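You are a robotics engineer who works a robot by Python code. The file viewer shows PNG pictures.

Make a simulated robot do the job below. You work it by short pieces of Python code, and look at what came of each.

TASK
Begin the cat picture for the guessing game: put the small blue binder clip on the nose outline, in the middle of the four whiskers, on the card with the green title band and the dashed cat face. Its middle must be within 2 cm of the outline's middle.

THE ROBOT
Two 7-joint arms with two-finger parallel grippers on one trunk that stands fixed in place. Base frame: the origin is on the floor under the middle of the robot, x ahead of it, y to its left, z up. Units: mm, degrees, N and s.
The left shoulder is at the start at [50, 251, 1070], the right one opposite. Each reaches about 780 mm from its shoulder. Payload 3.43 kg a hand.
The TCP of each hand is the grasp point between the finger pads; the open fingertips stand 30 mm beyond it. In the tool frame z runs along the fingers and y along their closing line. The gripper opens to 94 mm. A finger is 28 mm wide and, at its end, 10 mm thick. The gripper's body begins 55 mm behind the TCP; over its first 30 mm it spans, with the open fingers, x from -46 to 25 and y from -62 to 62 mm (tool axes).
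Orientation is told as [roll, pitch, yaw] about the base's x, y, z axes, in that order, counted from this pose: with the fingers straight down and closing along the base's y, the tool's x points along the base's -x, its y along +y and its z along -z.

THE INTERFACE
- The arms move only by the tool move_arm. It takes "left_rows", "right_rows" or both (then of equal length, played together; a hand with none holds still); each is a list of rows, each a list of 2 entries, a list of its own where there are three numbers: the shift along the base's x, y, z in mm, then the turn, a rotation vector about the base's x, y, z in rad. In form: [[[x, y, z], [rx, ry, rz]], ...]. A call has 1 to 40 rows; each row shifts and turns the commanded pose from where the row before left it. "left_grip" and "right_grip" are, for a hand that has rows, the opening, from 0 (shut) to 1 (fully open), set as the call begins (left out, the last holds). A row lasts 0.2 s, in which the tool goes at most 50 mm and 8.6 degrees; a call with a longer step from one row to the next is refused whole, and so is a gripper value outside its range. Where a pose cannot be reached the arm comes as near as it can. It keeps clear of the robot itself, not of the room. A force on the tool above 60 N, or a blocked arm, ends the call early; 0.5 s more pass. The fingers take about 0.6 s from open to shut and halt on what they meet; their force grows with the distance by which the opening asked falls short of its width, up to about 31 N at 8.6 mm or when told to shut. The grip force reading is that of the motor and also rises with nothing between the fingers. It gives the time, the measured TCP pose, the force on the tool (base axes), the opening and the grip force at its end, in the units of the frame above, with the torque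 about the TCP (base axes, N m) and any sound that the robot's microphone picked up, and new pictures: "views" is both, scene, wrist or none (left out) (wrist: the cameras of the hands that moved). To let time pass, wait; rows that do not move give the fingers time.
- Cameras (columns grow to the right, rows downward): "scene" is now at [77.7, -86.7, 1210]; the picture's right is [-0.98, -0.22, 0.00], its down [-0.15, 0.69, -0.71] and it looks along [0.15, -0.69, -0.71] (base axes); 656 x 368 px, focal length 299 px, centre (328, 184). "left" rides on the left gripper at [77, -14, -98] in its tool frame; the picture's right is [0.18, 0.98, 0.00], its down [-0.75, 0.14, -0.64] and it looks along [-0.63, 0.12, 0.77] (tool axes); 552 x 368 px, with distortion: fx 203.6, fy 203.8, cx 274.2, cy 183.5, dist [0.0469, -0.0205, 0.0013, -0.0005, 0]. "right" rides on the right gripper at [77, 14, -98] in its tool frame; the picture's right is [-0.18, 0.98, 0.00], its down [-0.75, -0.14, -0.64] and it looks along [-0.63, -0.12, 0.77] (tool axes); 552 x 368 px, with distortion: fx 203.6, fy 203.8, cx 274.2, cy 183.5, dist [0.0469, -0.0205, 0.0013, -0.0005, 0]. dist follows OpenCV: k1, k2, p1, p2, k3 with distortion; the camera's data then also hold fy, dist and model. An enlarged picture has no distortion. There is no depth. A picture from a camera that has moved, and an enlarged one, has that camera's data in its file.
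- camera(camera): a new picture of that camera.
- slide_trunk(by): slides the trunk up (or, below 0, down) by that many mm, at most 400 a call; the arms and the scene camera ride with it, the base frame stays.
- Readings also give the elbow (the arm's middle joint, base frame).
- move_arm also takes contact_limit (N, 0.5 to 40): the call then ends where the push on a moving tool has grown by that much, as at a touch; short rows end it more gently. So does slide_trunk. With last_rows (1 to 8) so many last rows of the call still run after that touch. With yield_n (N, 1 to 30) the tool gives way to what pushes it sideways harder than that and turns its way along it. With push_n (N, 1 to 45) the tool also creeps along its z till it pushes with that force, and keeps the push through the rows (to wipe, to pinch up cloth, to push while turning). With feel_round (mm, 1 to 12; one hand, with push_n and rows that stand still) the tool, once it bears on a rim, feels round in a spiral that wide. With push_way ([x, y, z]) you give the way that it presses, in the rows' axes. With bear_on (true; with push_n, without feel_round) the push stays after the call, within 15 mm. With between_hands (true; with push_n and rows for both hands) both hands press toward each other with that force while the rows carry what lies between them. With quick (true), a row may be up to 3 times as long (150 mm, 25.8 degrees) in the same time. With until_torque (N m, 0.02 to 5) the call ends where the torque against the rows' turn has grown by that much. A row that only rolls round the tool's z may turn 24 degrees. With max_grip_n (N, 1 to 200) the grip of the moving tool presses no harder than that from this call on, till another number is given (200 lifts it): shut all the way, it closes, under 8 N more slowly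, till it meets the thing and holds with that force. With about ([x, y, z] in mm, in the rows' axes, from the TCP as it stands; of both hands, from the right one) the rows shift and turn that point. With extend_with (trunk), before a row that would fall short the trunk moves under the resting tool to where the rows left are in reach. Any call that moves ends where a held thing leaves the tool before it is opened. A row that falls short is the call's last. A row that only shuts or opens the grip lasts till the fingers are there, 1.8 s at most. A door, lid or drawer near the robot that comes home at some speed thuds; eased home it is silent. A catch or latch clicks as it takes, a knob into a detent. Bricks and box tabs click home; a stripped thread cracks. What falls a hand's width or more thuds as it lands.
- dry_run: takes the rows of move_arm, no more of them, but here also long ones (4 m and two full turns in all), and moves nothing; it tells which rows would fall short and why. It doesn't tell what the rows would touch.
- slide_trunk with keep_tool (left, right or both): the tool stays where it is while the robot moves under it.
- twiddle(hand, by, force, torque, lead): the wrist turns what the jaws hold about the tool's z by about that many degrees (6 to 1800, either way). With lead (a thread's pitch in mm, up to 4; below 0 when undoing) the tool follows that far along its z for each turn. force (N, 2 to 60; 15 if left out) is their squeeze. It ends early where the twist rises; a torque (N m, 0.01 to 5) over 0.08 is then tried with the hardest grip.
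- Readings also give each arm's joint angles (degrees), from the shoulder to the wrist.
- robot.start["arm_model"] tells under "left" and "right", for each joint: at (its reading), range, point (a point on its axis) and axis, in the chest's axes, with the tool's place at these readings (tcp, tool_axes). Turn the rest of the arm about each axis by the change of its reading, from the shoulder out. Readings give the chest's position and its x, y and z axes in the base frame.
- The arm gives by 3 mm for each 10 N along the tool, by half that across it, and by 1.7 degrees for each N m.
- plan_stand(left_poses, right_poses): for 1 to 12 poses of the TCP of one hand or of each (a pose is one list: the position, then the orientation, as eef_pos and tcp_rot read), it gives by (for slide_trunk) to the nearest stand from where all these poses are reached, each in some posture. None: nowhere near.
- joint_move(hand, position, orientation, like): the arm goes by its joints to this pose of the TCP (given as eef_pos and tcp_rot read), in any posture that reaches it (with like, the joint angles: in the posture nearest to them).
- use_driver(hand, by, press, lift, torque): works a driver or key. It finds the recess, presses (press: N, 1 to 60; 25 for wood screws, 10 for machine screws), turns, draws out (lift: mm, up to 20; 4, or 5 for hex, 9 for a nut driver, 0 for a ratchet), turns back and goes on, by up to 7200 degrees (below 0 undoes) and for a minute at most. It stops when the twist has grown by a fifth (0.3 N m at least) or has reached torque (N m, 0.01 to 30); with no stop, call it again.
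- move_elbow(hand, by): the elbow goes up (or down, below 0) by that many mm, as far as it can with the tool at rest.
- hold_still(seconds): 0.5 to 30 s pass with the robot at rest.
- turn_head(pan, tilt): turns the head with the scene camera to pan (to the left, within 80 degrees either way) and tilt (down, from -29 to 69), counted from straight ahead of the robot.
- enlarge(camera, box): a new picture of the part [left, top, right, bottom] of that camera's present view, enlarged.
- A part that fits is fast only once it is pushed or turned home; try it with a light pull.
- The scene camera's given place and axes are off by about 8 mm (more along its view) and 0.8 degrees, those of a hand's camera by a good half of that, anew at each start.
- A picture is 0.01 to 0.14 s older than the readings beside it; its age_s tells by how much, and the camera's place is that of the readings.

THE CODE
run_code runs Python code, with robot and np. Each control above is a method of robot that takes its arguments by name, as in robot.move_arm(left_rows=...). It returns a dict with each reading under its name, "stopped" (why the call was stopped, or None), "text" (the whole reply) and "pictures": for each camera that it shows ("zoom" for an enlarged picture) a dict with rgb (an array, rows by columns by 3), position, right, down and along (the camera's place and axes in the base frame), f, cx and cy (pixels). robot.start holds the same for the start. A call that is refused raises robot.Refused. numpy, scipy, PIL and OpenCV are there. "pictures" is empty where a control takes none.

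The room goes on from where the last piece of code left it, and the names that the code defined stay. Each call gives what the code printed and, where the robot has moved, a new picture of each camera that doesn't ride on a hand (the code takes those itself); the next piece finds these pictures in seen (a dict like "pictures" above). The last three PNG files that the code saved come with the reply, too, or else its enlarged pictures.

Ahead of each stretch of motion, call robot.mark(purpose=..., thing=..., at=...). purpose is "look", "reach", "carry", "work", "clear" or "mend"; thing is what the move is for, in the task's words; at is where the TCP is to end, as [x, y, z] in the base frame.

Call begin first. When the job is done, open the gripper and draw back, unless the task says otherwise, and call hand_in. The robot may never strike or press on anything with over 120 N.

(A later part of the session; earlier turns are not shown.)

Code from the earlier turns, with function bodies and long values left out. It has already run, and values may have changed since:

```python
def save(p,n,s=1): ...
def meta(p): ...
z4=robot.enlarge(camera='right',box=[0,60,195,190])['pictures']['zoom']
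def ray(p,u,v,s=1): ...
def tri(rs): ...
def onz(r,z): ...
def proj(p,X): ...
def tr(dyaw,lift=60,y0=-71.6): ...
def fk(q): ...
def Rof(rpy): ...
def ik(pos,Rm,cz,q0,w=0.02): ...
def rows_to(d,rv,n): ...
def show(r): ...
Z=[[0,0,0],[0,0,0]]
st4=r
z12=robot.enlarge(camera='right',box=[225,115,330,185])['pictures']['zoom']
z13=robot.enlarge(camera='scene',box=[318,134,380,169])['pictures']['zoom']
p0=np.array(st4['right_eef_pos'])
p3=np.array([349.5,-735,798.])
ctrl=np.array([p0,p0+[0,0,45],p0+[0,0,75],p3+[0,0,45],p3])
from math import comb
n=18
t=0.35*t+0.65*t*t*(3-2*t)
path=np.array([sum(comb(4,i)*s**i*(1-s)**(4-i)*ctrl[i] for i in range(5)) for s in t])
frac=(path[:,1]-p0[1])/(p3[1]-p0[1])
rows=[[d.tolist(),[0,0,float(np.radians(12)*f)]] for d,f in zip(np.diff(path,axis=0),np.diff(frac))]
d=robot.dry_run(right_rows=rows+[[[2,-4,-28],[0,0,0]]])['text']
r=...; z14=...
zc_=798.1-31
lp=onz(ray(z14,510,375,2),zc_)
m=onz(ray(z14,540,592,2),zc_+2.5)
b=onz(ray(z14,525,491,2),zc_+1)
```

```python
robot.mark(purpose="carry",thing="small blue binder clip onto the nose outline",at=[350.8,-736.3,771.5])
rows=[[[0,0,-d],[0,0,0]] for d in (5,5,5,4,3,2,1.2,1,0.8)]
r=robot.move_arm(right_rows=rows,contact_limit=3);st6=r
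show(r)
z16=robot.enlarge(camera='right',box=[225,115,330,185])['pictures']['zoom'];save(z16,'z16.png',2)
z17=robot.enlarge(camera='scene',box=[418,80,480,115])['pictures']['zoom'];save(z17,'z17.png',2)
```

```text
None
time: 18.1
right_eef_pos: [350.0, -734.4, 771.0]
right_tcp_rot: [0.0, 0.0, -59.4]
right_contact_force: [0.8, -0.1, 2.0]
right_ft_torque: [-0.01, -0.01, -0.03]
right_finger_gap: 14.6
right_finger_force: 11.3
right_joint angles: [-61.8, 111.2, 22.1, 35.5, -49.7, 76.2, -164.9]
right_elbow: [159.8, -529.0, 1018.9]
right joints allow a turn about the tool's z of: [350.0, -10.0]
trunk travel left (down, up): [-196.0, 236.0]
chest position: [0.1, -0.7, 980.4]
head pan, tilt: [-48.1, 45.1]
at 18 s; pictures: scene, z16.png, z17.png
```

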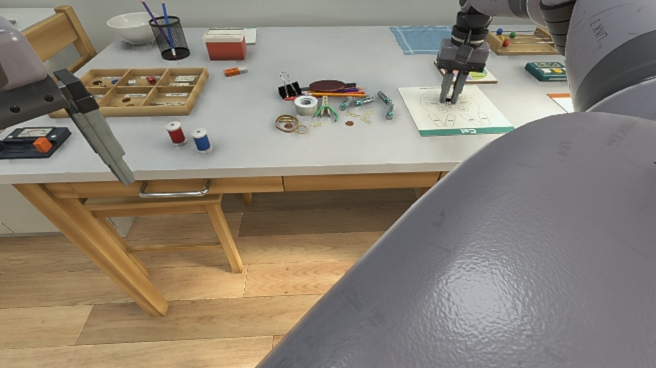

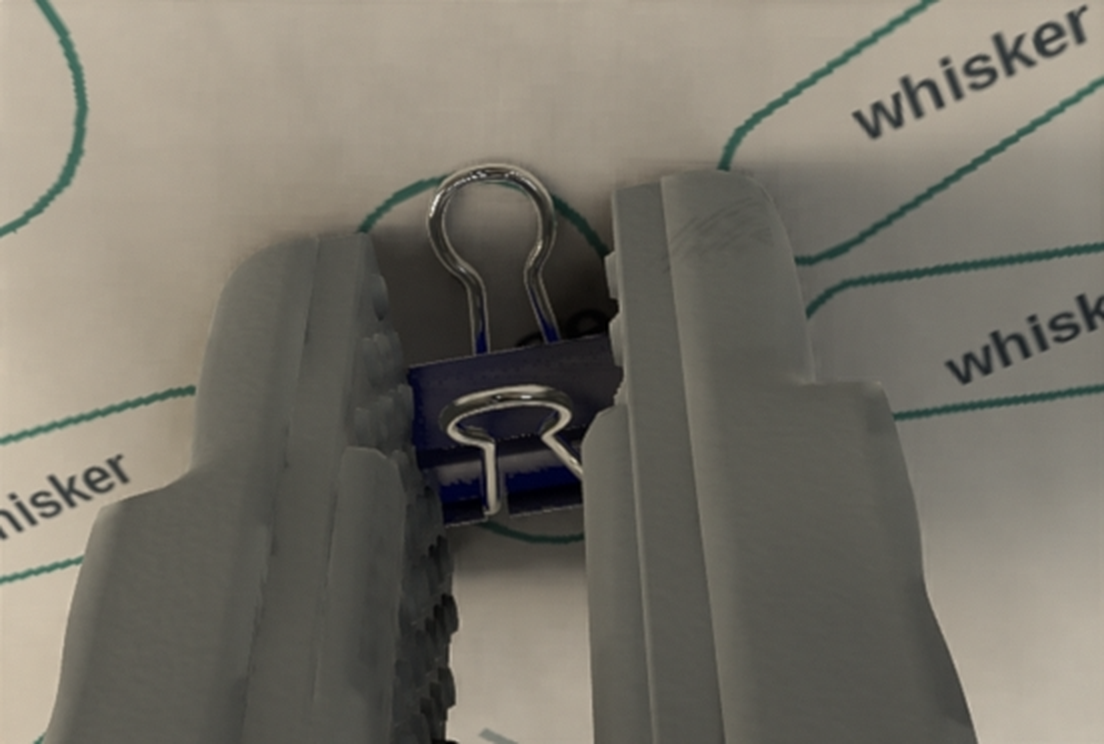

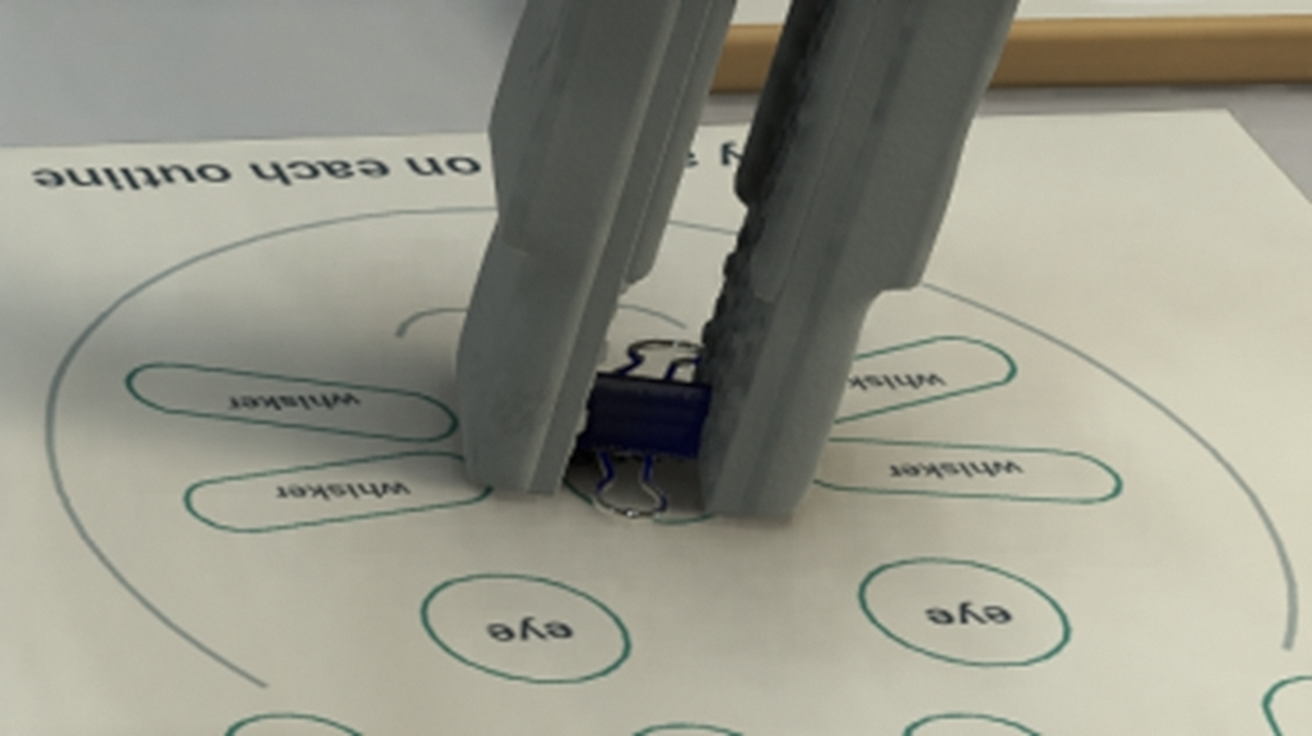

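```python
p0=np.array(st6['right_eef_pos']);p3=p0+[-10,80,115]
ctrl=np.array([p0,p0+[0,0,50],p0+[0,0,95],p3])
t=np.linspace(0,1,9);t=0.35*t+0.65*t*t*(3-2*t)
path=np.array([sum(comb(3,i)*s**i*(1-s)**(3-i)*ctrl[i] for i in range(4)) for s in t])
rows=[[d.tolist(),[0,0,0]] for d in np.diff(path,axis=0)]
d=robot.dry_run(right_rows=rows)['text'];print(d)
robot.mark(purpose="clear",thing="small blue binder clip",at=p3.tolist())
r=robot.move_arm(right_rows=[Z],right_grip=0.35)
print(r['right_finger_gap'],r['stopped'])
if r['right_finger_gap']>22 and 'every row' in d:
    r=robot.move_arm(right_rows=rows,right_grip=1,views='wrist');show(r)
    pr7=r['pictures']['right']
    u,v=proj(pr7,[349,-733,741])
    z18=robot.enlarge(camera='right',box=[int(u-45),int(v-35),int(u+45),int(v+25)])['pictures']['zoom'];save(z18,'z18.png',2)
    z19=robot.enlarge(camera='scene',box=[395,65,505,127])['pictures']['zoom'];save(z19,'z19.png',2)
```

```text
every row is in reach
33.0 None
None
time: 20.7
right_eef_pos: [340.7, -657.6, 886.8]
right_tcp_rot: [-0.1, -0.1, -59.4]
right_contact_force: [-0.7, -0.2, 0.1]
right_ft_torque: [0.01, 0.03, 0.02]
right_finger_gap: 93.8
right_finger_force: 0.1
right_joint angles: [-6.3, 103.7, 5.6, 68.3, -77.2, 94.2, -140.3]
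right_elbow: [75.2, -541.7, 1050.3]
right joints allow a turn about the tool's z of: [350.0, -30.0]
trunk travel left (down, up): [-196.0, 236.0]
chest position: [0.2, -0.9, 980.7]
head pan, tilt: [-48.1, 45.1]
at 21 s; pictures: scene, z18.png, z19.png
```

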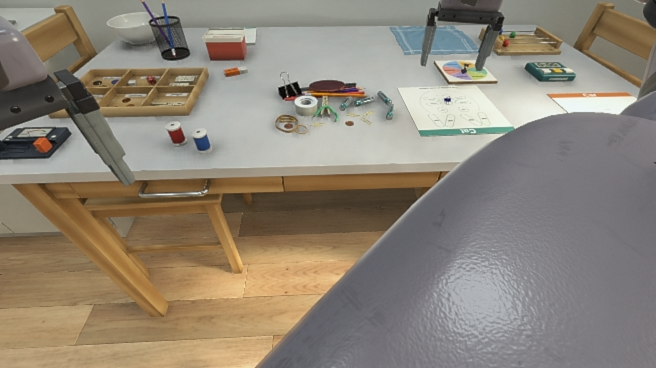

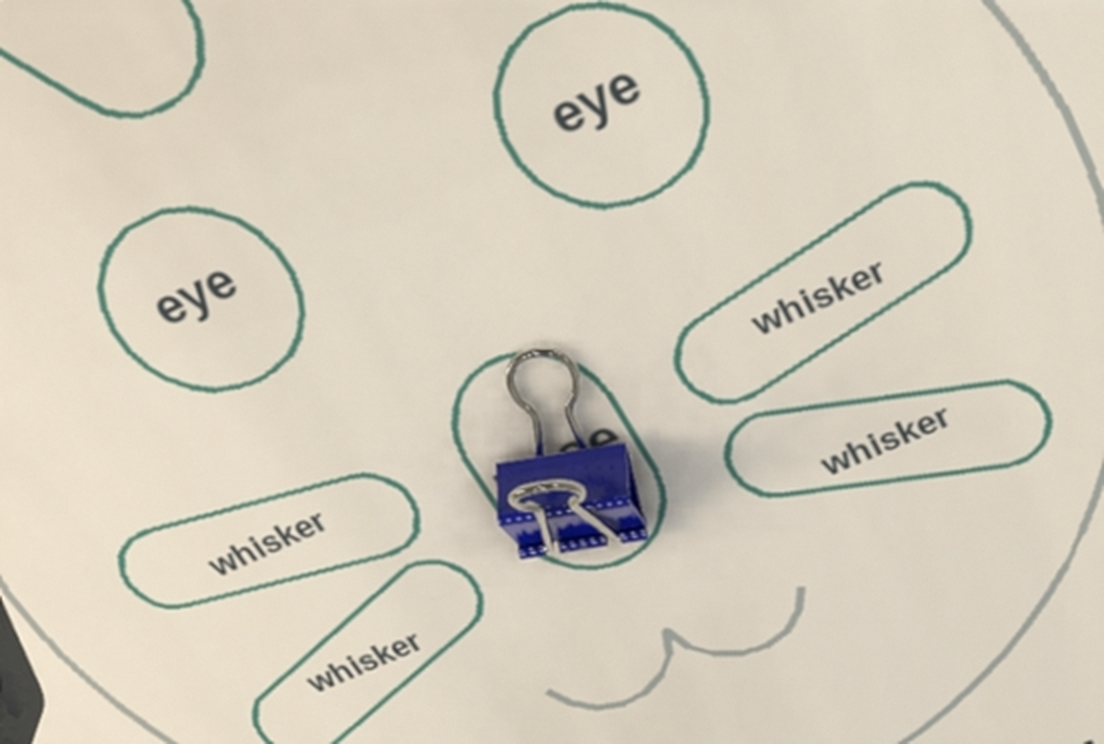

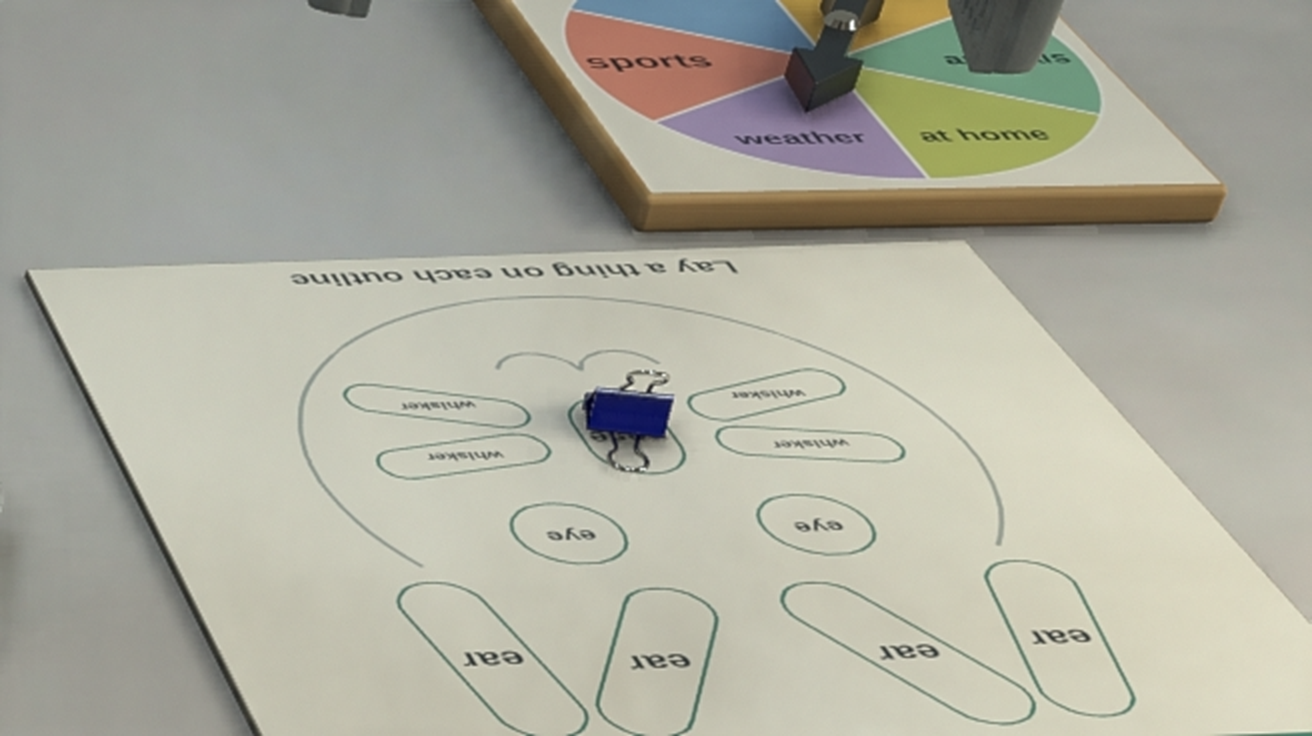

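```python
nose=(onz(ray(z18,453,420,2),740)+onz(ray(z18,664,503,2),740))/2
mid=(onz(ray(z18,540,350,2),740.5)+onz(ray(z18,584,549,2),742.5))/2
body=np.mean([onz(ray(z18,497,464,2),741),onz(ray(z18,625,444,2),741),onz(ray(z18,520,558,2),742.5),onz(ray(z18,648,538,2),742.5)],axis=0)
print(nose,mid,body,np.linalg.norm((mid-nose)[:2]),np.linalg.norm((body-nose)[:2]))
```

```text
[ 350.2  -735.95  740.  ] [ 349.85 -733.65  741.5 ] [ 352.95  -739.475  741.75 ] 2.3264780248264394 4.470808092503976
at 21 s; pictures: none, as the robot has not moved
```

Request:
hand_in()

```text
Handed in.
```

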